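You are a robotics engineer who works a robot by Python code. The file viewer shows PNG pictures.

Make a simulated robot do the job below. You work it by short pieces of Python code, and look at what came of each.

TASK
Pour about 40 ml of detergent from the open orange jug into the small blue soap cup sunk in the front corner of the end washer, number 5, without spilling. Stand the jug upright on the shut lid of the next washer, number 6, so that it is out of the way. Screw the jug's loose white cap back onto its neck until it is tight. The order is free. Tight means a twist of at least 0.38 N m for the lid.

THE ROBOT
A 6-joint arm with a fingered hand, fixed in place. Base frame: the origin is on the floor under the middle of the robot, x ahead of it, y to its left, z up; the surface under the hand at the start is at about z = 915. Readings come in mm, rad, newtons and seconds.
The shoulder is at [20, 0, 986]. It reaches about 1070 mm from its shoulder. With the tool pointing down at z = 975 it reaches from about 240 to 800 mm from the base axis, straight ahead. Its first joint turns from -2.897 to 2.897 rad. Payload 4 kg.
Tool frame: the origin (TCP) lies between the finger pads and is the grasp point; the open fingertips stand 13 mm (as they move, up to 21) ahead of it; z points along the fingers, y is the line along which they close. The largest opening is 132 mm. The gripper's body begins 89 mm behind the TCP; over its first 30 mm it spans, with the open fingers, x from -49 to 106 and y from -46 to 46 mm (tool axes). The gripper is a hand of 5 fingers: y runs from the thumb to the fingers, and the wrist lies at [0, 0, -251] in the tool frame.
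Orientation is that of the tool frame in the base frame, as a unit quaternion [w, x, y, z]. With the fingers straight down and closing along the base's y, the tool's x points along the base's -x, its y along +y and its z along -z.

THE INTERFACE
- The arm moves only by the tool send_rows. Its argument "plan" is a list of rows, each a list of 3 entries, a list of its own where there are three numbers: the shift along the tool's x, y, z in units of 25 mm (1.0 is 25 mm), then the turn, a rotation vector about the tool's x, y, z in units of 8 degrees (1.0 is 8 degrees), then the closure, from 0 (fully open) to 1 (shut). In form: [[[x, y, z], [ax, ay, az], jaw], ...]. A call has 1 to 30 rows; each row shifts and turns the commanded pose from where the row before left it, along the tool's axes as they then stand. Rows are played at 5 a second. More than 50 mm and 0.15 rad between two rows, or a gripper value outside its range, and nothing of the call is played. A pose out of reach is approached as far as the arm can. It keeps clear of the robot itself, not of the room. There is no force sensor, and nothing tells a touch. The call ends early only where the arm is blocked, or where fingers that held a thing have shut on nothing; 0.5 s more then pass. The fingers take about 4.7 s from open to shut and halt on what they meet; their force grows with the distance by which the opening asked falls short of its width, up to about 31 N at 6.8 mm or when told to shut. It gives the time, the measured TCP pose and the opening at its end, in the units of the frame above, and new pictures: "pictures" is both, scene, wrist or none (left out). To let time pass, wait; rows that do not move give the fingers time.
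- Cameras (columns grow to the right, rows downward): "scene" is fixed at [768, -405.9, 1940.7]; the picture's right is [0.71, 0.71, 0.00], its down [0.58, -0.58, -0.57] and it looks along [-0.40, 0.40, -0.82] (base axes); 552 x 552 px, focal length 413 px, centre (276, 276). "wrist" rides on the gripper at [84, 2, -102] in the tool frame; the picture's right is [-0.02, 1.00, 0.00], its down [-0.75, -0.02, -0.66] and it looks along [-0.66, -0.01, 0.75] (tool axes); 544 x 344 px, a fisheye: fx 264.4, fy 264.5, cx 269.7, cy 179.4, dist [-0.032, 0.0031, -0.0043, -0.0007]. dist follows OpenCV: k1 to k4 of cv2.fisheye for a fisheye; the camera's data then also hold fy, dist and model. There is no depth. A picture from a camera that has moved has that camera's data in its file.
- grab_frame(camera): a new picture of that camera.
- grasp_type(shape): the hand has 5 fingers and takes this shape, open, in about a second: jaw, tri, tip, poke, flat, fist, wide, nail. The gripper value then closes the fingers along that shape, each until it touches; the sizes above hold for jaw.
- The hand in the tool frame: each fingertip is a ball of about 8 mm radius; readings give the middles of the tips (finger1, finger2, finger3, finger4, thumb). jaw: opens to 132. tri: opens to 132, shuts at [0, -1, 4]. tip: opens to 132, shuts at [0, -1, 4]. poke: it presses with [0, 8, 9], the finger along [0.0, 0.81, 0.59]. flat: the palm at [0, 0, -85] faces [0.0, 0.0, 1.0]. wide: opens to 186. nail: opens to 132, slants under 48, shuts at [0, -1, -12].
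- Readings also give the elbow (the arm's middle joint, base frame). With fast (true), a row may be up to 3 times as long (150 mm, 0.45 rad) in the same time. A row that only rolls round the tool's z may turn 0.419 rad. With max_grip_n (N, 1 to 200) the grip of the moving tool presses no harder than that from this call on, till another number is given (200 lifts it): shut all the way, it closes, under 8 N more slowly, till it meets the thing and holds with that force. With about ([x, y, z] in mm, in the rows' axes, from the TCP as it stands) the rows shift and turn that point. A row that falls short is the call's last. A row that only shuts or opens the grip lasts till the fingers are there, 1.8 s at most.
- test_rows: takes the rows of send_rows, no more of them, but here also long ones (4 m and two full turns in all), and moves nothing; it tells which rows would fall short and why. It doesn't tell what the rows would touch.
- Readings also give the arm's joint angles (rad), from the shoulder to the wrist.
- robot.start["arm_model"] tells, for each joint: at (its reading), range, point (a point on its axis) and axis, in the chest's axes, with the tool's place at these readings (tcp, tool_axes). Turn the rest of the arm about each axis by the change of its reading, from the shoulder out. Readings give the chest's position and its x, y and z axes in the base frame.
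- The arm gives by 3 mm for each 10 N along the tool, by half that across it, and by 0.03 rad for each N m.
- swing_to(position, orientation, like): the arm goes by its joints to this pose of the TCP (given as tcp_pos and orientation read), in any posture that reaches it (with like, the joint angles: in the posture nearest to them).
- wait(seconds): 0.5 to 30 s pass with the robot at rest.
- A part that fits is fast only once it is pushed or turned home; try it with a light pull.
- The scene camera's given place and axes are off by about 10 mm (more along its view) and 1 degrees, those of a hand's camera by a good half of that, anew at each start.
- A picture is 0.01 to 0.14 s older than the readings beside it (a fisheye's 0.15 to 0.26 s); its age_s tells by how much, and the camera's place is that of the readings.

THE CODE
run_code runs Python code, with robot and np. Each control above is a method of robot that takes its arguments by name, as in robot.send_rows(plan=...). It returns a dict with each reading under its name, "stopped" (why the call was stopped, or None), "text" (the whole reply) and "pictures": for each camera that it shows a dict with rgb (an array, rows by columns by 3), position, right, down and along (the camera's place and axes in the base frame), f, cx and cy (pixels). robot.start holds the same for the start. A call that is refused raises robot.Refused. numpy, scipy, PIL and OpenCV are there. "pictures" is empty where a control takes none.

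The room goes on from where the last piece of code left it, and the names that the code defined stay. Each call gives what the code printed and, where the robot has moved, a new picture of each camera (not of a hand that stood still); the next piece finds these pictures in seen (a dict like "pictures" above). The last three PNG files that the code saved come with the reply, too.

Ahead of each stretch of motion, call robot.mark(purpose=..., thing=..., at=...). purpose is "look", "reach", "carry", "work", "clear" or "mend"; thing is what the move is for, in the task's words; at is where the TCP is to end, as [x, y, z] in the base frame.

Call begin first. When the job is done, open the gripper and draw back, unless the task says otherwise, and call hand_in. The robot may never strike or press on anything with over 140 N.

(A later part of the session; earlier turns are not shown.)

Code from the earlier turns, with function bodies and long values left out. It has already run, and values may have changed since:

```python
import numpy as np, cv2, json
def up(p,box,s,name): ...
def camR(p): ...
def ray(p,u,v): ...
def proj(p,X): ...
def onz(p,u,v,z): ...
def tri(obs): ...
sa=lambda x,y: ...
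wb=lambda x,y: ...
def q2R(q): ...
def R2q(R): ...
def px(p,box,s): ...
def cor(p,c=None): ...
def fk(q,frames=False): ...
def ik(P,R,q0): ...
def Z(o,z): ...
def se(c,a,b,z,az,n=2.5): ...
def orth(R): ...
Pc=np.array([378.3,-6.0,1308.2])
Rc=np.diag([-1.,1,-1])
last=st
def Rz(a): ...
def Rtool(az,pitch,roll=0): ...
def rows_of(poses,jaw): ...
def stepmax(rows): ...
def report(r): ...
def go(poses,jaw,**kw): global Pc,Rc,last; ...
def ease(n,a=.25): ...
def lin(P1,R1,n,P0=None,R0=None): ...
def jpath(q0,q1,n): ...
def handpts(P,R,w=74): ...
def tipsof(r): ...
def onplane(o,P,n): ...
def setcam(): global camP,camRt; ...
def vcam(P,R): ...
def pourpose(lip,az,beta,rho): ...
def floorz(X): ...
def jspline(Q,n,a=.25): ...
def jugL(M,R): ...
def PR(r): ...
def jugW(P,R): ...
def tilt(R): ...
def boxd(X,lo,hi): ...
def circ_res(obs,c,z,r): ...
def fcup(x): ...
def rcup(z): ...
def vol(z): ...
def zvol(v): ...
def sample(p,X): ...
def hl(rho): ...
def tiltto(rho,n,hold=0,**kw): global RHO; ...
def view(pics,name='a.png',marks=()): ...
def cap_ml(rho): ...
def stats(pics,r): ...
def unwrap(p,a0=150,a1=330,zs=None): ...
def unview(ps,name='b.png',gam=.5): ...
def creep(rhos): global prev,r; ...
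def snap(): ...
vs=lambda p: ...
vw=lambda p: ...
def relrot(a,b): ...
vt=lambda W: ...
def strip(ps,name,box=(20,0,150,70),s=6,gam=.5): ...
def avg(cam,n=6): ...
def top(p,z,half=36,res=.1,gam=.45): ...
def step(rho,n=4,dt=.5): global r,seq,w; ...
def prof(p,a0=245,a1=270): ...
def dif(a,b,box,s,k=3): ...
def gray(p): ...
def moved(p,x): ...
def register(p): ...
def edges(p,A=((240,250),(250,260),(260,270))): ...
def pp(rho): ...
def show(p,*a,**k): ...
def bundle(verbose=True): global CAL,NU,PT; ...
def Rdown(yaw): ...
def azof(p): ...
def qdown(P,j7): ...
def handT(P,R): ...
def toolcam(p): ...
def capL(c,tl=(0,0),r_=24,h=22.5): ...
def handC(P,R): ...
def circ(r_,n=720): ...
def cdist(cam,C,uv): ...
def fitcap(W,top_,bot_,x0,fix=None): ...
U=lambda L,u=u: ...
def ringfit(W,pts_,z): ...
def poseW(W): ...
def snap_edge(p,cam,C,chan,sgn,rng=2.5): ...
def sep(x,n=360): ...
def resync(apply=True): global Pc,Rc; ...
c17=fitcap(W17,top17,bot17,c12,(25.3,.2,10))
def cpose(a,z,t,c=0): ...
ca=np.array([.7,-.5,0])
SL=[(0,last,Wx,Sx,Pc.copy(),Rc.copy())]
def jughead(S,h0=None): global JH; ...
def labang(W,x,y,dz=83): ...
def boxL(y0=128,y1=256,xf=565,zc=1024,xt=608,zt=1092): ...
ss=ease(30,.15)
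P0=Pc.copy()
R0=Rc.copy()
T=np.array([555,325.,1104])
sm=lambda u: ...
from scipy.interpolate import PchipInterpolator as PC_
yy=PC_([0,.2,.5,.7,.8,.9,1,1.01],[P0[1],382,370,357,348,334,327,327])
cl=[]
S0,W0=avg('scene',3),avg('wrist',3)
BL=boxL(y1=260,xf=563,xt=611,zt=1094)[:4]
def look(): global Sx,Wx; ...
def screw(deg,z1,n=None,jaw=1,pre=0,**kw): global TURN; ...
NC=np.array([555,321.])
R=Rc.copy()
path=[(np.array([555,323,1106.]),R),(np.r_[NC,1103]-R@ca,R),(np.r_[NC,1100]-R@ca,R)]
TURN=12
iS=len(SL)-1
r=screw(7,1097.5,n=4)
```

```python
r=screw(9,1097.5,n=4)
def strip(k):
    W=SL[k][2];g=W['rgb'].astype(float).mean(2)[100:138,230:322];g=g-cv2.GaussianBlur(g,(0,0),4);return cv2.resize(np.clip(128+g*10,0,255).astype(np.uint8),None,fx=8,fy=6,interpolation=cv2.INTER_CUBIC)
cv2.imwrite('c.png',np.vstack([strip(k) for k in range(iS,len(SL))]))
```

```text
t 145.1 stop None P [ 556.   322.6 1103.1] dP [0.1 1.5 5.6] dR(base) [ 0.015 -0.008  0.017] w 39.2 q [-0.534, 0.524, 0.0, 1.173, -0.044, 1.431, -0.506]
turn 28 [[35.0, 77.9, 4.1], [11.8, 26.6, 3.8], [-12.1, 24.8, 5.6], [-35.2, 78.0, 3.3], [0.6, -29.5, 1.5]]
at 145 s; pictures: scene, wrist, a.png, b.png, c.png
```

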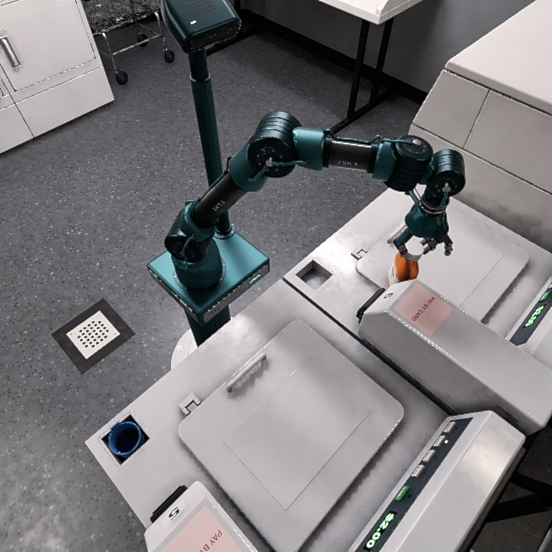

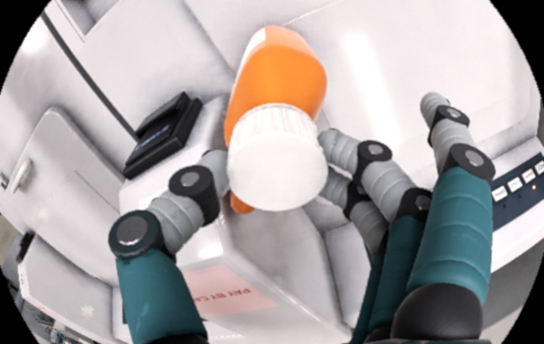

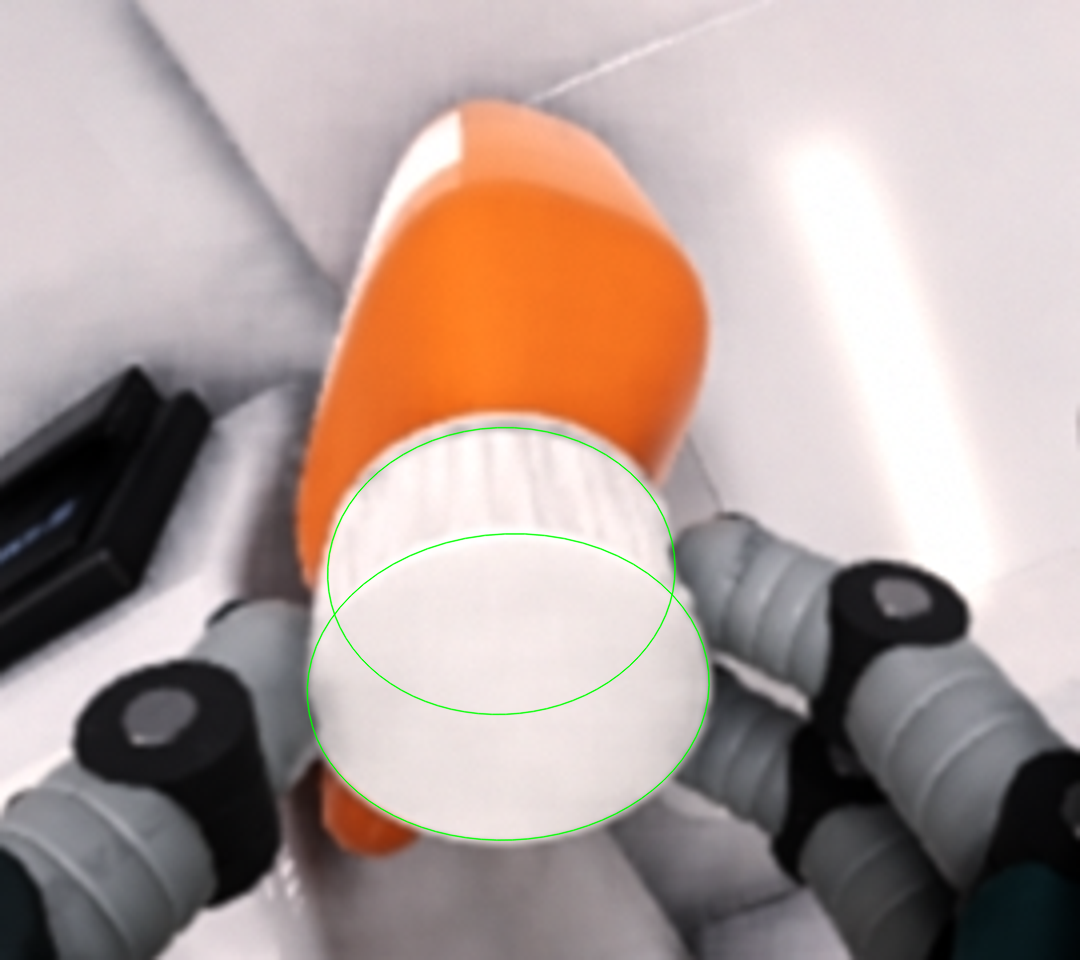

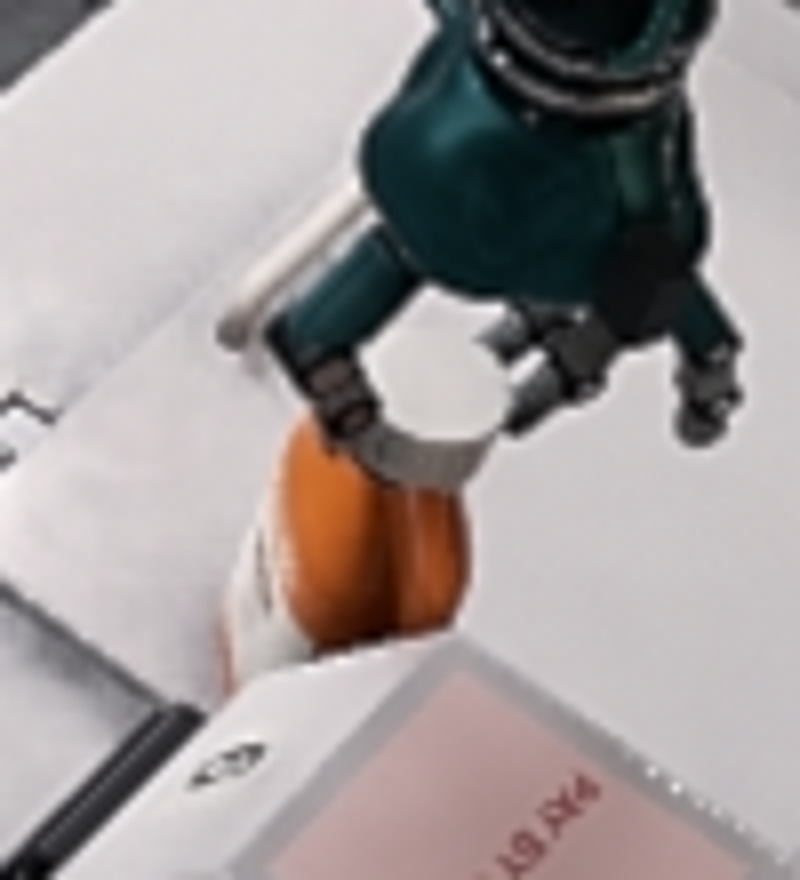

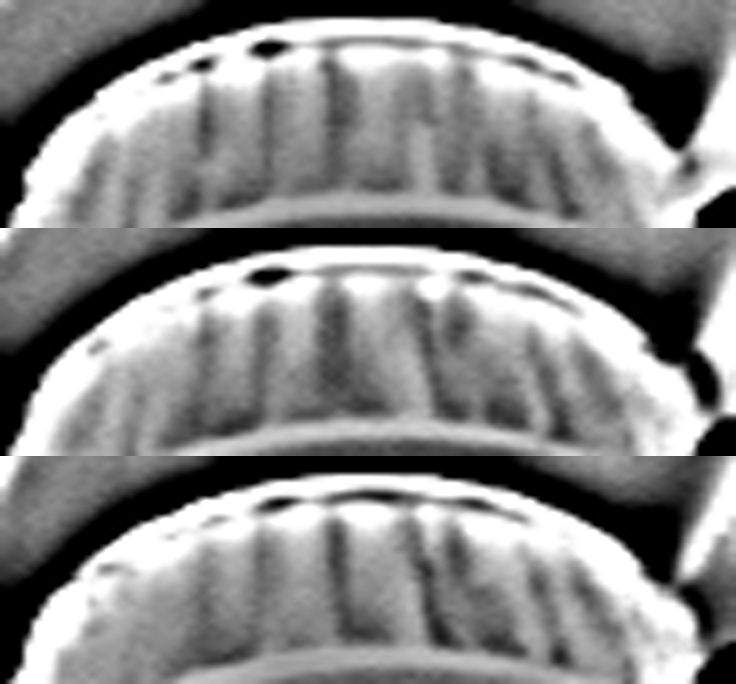

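```python
r=screw(6,1097.5,n=3)
cv2.imwrite('c.png',np.vstack([strip(k) for k in range(iS,len(SL))]))
```

```text
t 146.2 stop None P [ 555.9  322.9 1102.8] dP [0.  1.9 5.3] dR(base) [ 0.013 -0.012  0.021] w 39.2 q [-0.536, 0.524, 0.0, 1.175, -0.04, 1.426, -0.405]
turn 34 [[35.0, 77.9, 4.1], [12.2, 27.4, 3.8], [-11.6, 26.3, 4.6], [-35.2, 78.0, 3.3], [0.2, -29.1, 1.6]]
at 146 s; pictures: scene, wrist, a.png, b.png, c.png
```

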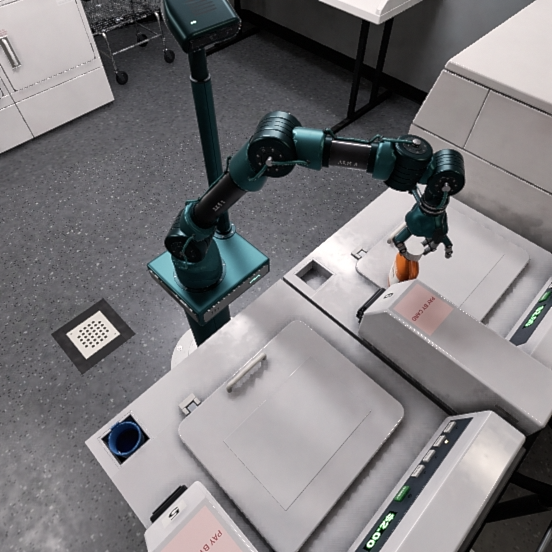

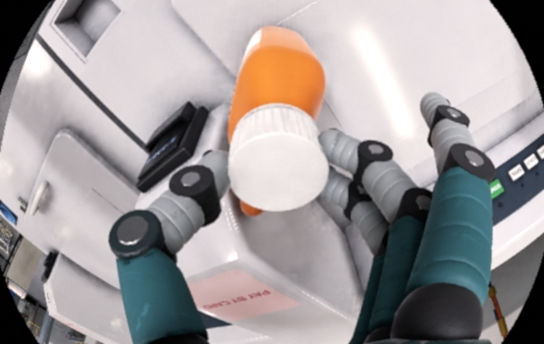

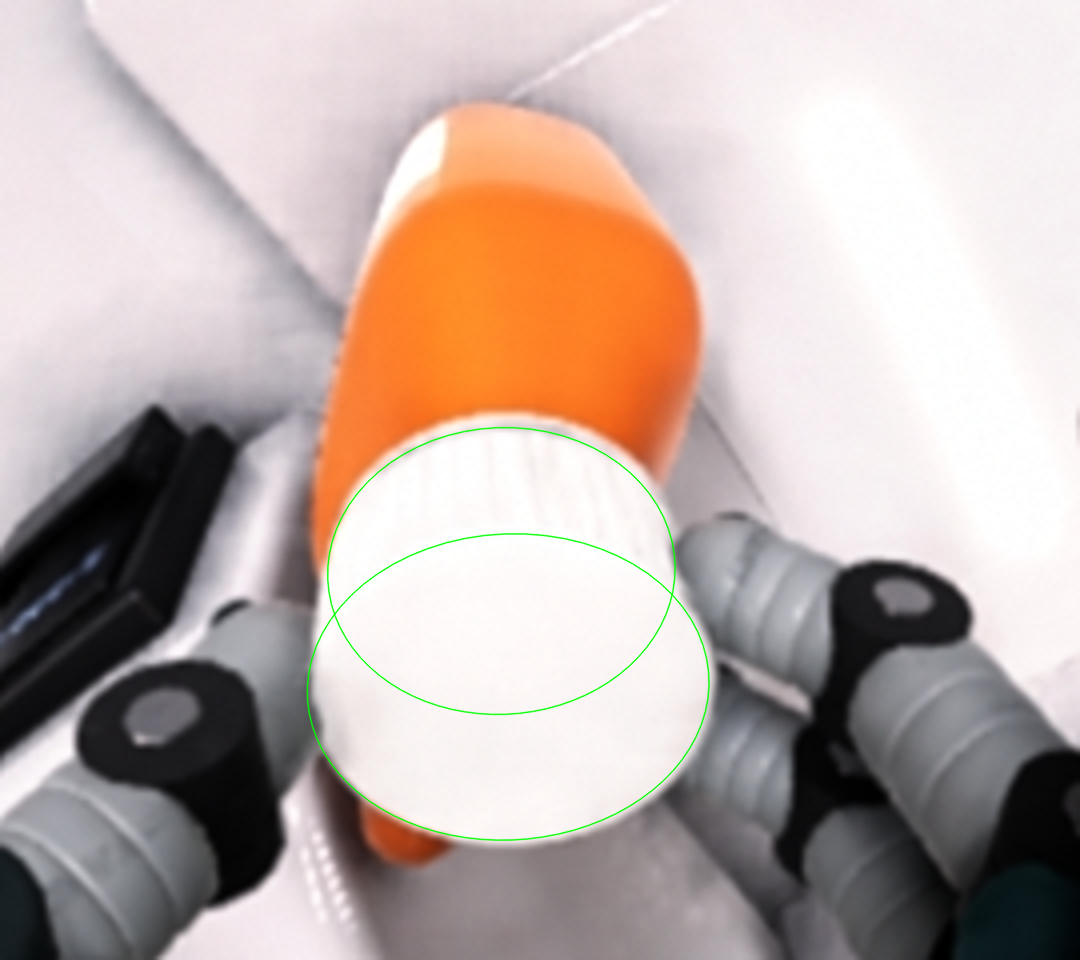

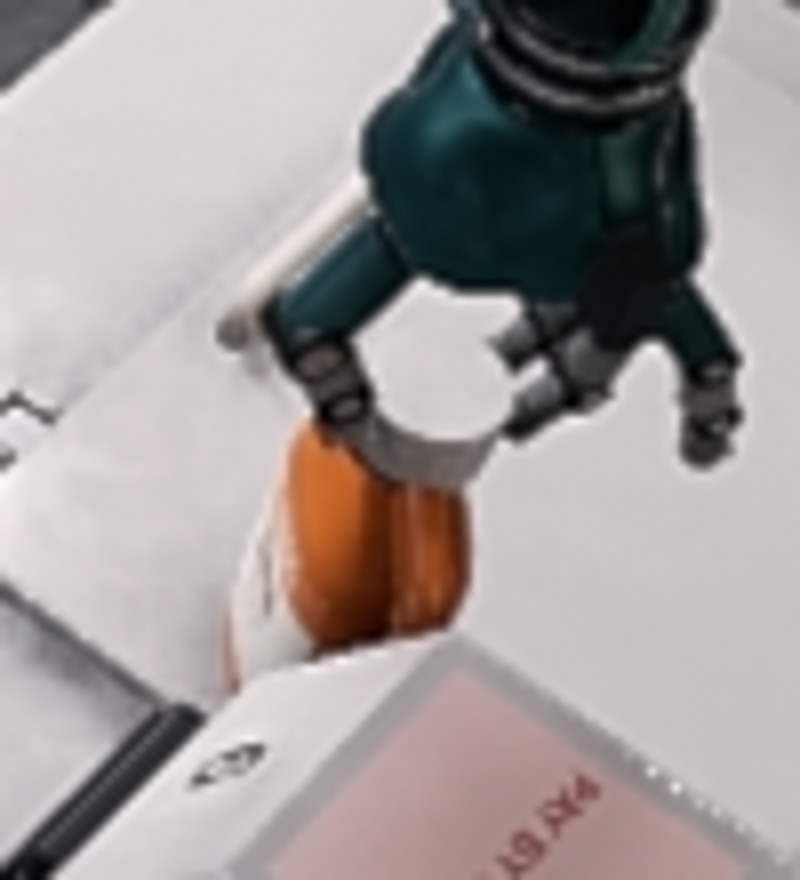

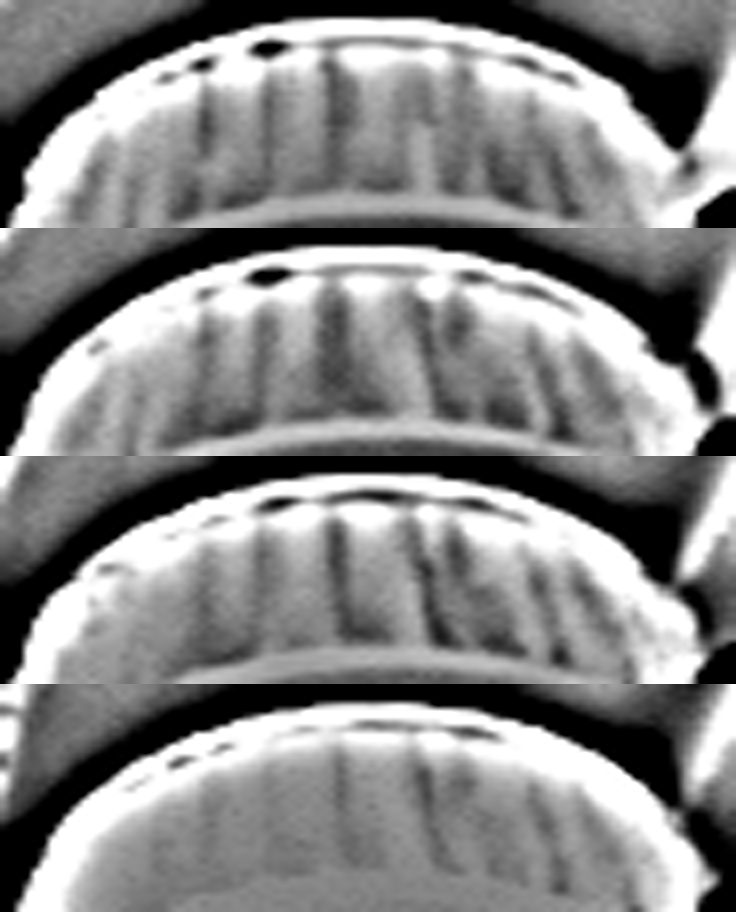

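```python
R=Rc.copy();P0=Pc.copy()
pts=[(556,323.5,1100.5),(556,327,1105),(557.5,335,1110),(560,349,1113),(563.5,366,1114),(567,383,1114),(570,396,1112.5),(571.5,403,1110),(572,405,1107),(572,405,1104.5),(572,405,1102.5)]
path=[(np.array(p,float),R) for p in pts]
t=robot.test_rows(plan=rows_of(path,1))['text'];print(t[:200])
assert t.startswith('every')
robot.mark(purpose="carry",thing="orange jug",at=[572,405,1103])
r=go(path,1)
Sx,Wx=avg('scene',2),avg('wrist',2)
show(toolcam(Wx),(150,0,420,240),4,'a.png',lines=capL(c17[:3],c17[3:5],*c17[5:]),gamma=1.4)
show(cor(Sx),(370,180,490,300),8,'b.png',lines=[np.linspace([572,405,934],[572,405,1110],10)])
```

```text
every row is in reach
fingertips at the last pose, as now bent (base frame): [[588.0, 489.0, 1099.0], [578.0, 434.0, 1099.0], [597.0, 420.0, 1098.0], [645.0, 449.0, 1099.0], [555.0, 381.0, 1101.0]]
t 148.9 stop None P [ 570.8  405.2 1103.7] dP [-1.2  0.2  1.2] dR(base) [ 0.004 -0.001 -0.005] w 39.1 q [-0.637, 0.712, 0.0, 0.827, 0.023, 1.599, -0.342]
at 149 s; pictures: scene, wrist, a.png, b.png
```

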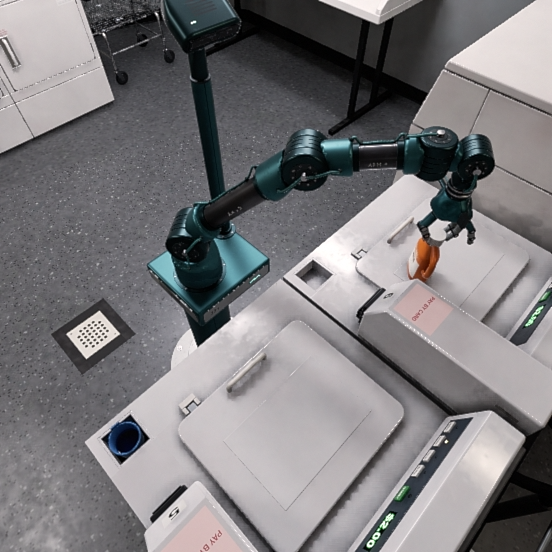

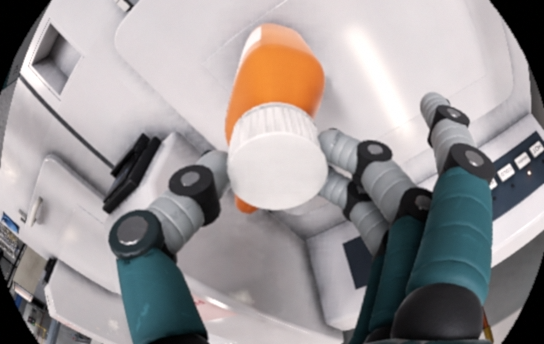

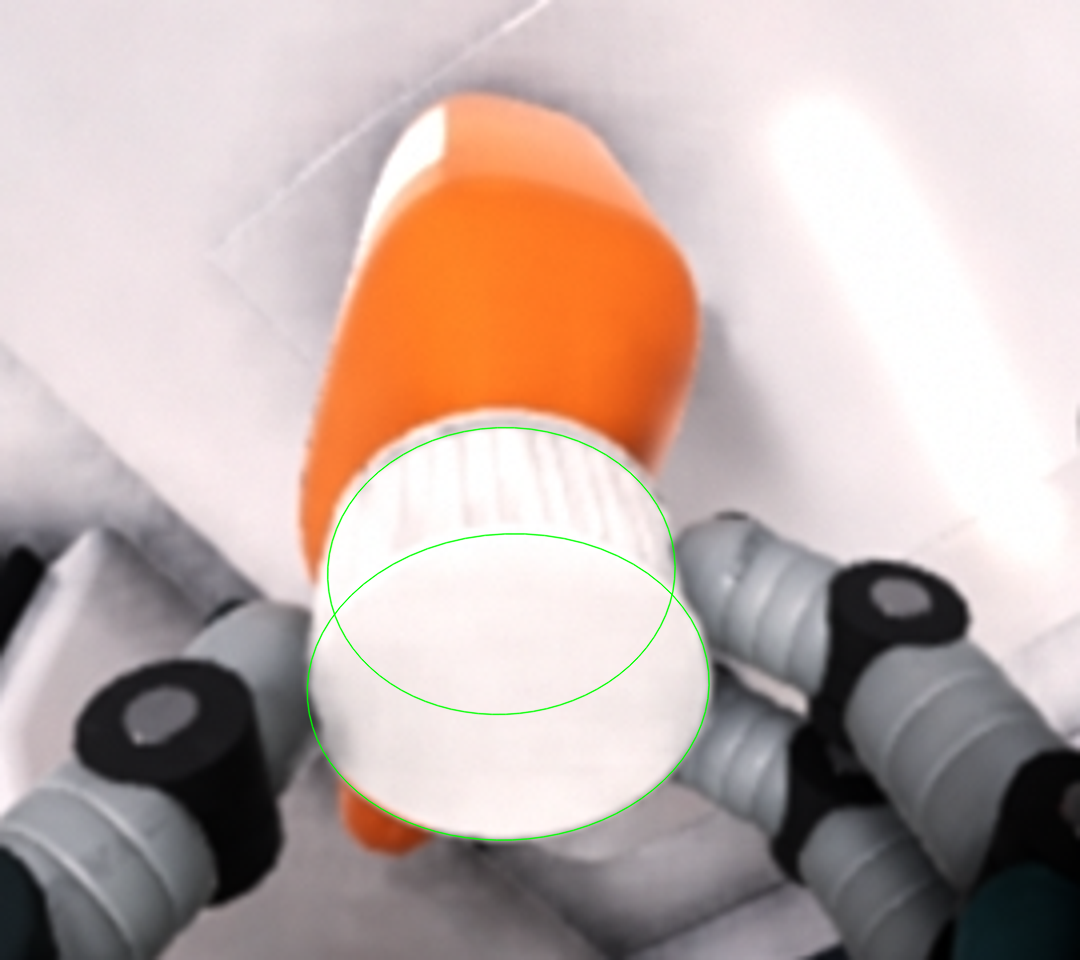

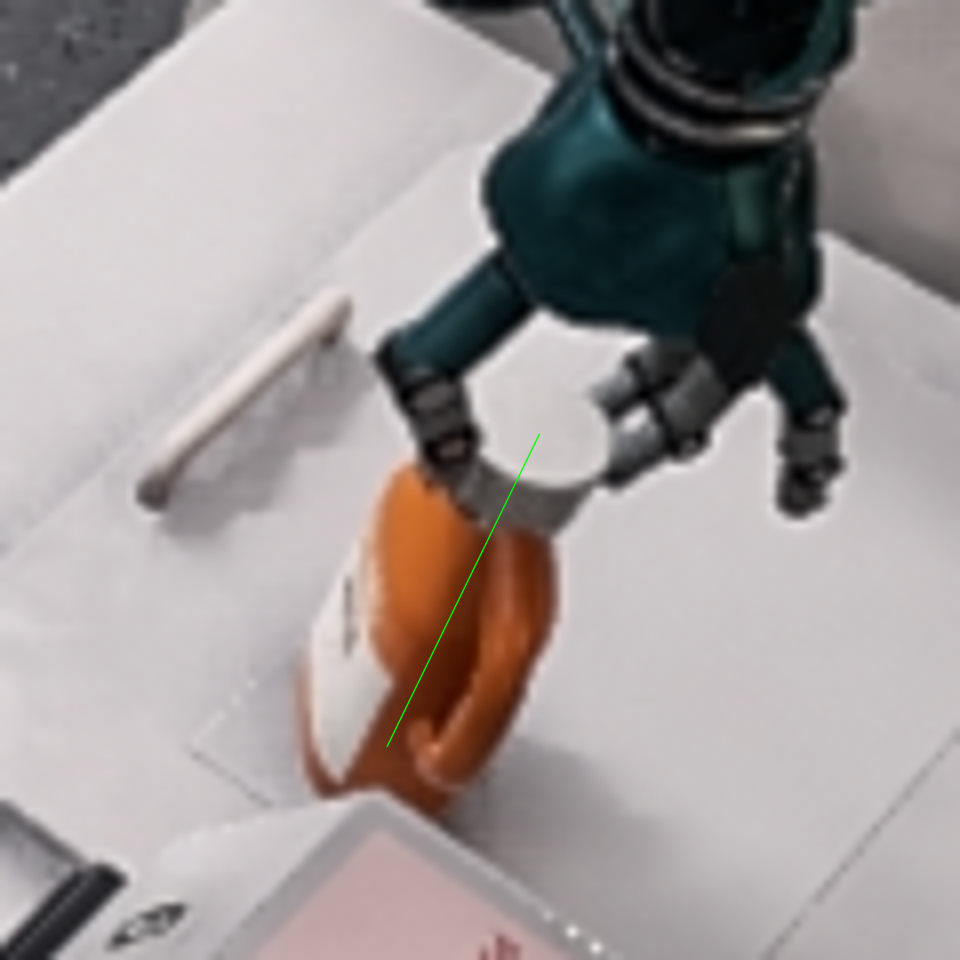

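```python
R=Rc.copy();P0=Pc.copy()
pts=[P0]*2+[P0+d for d in [(0,0,6),(-1,-1,20),(-4,-3,40),(-14,-11,62),(-34,-27,82),(-60,-48,96),(-84,-68,104),(-100,-80,107),(-105,-85,108)]]
jaw=[.62,.42]+[.3,.2,.1,0,0,0,0,0,0]
path=[(np.array(p,float),R) for p in pts]
t=robot.test_rows(plan=rows_of(path,jaw))['text'];print(t[:300])
assert t.startswith('every')
robot.mark(purpose="clear",thing="orange jug",at=[float(v) for v in pts[-1]])
r=go(path[:2],jaw[:2])
assert r['grip_width']>60,r['grip_width']
r=go(path[2:],jaw[2:])
Sx,Wx=avg('scene',4),avg('wrist',3)
show(cor(Wx),(0,0,544,344),2,'a.png')
show(cor(Sx),(370,180,490,300),8,'b.png',lines=[np.linspace([571,405,934],[571,405,1110],10)])
show(cor(Sx),(70,380,190,500),8,'c.png',gamma=.7)
```

```text
every row is in reach
fingertips at the last pose, as now bent (base frame): [[483.0, 404.0, 1207.0], [472.0, 348.0, 1206.0], [491.0, 334.0, 1206.0], [540.0, 364.0, 1207.0], [449.0, 296.0, 1208.0]]
t 151.1 stop None P [ 570.8  405.9 1104.1] dP [-1.2  0.9  1.6] dR(base) [ 0.004 -0.001 -0.005] w 75.0 q [-0.637, 0.712, 0.0, 0.829, 0.021, 1.599, -0.34]
t 153.4 stop None P [ 467.   320.9 1211.4] dP [0.  0.9 0.9] dR(base) [ 0.004 -0.001 -0.005] w 131.9 q [-0.623, 0.356, 0.0, 1.148, 0.012, 1.634, -0.344]
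at 153 s; pictures: scene, wrist, a.png, b.png, c.png
```

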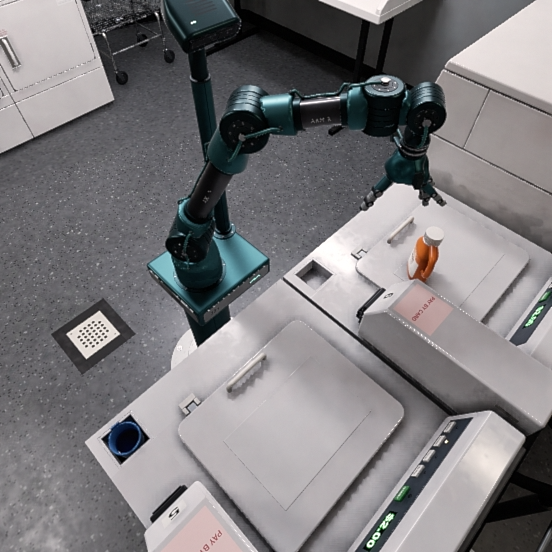

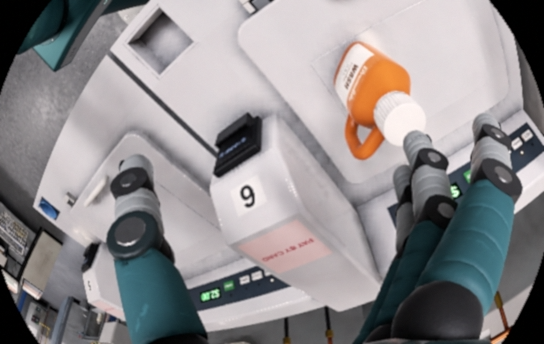

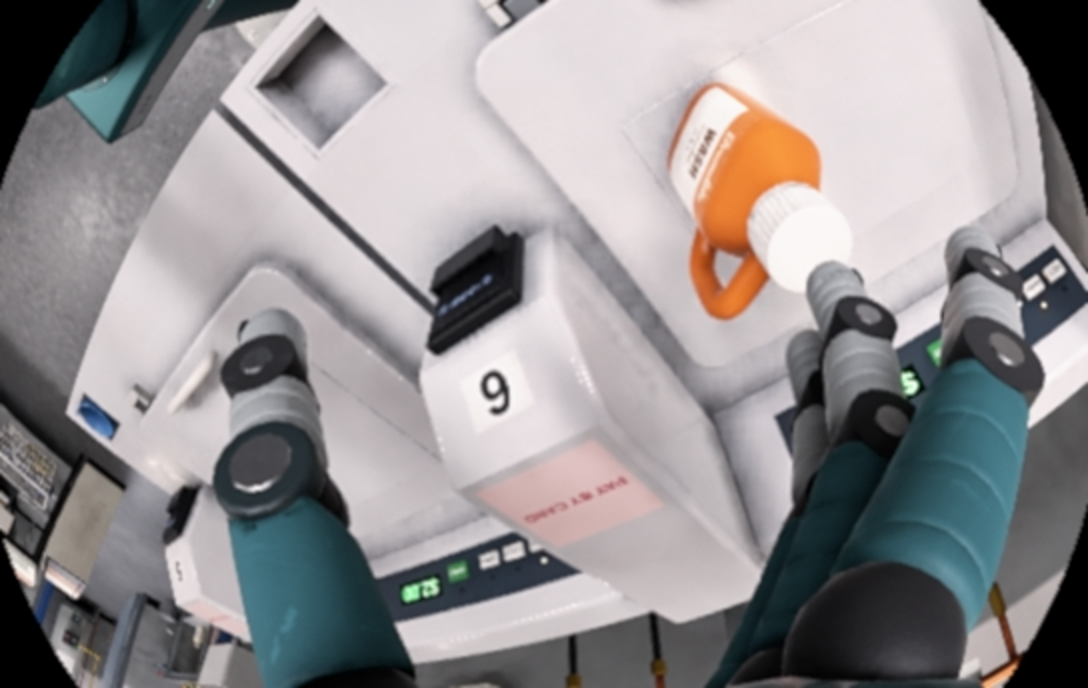

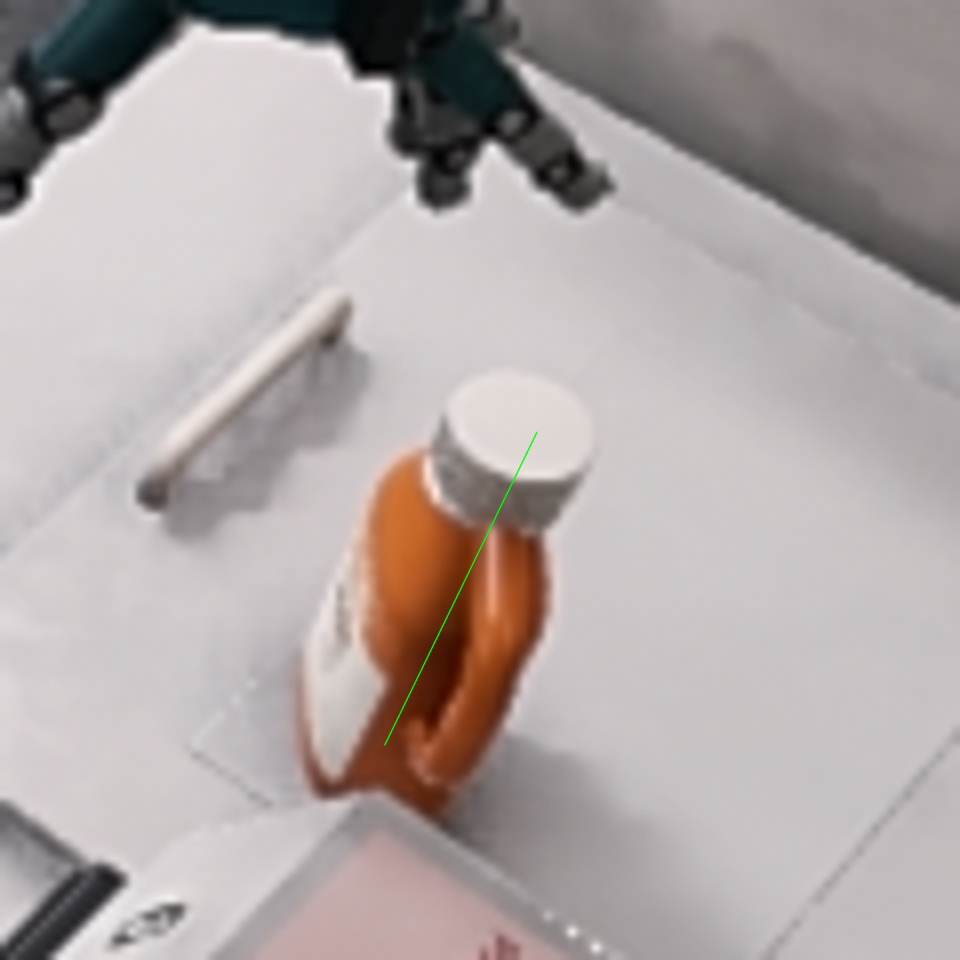

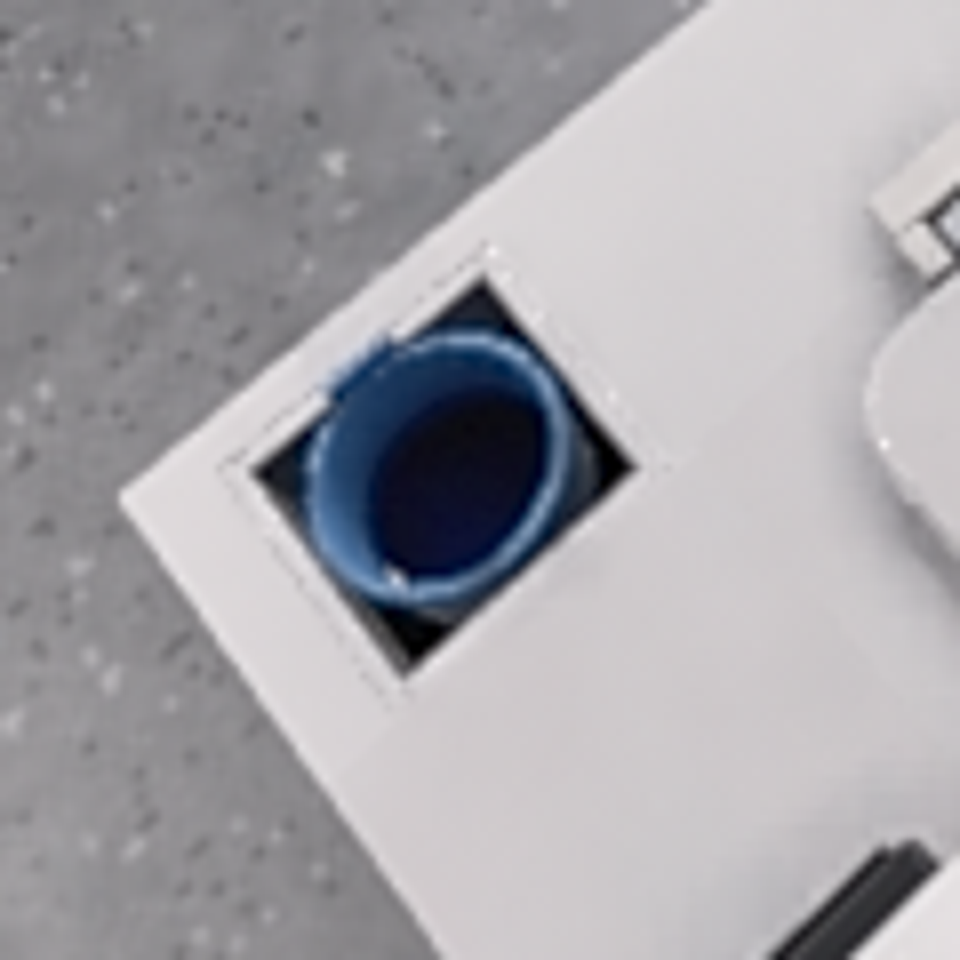

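```python
S1=avg('scene',4);s0=robot.start['pictures']['scene']['rgb']
cv2.imwrite('a.png',cv2.resize(np.hstack([s0,np.asarray(S1['rgb']).astype(np.uint8)]),None,fx=1.6,fy=1.6,interpolation=cv2.INTER_CUBIC)[...,::-1])
def oc(S):
    im=S['rgb'].astype(float)[220:290,400:450];o=np.clip((im[...,0]-im[...,2])/(im[...,0]+im[...,2]+10)-.25,0,.2);y,x=np.indices(o.shape);return ((o*x).sum()/o.sum()).round(2),((o*y).sum()/o.sum()).round(2)
print(oc(Sx),oc(S1))
```

```text
(np.float64(24.68), np.float64(39.73)) (np.float64(24.68), np.float64(39.73))
at 153 s; pictures: a.png
```

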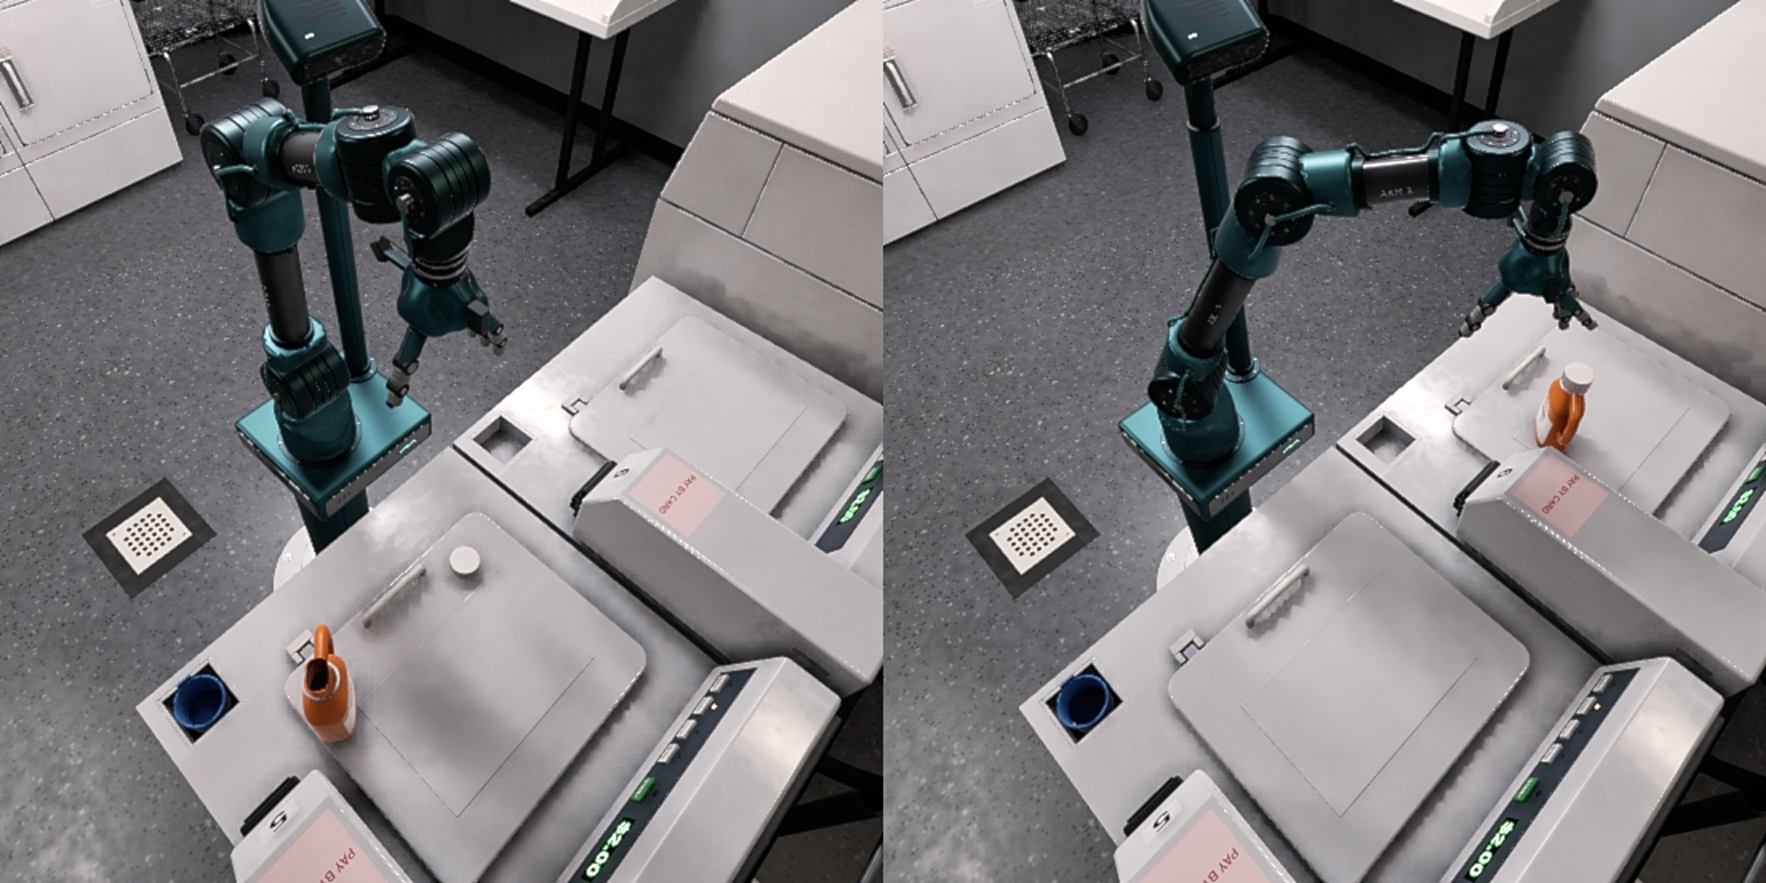

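Request:
hand_in()

```text
Handed in.
```

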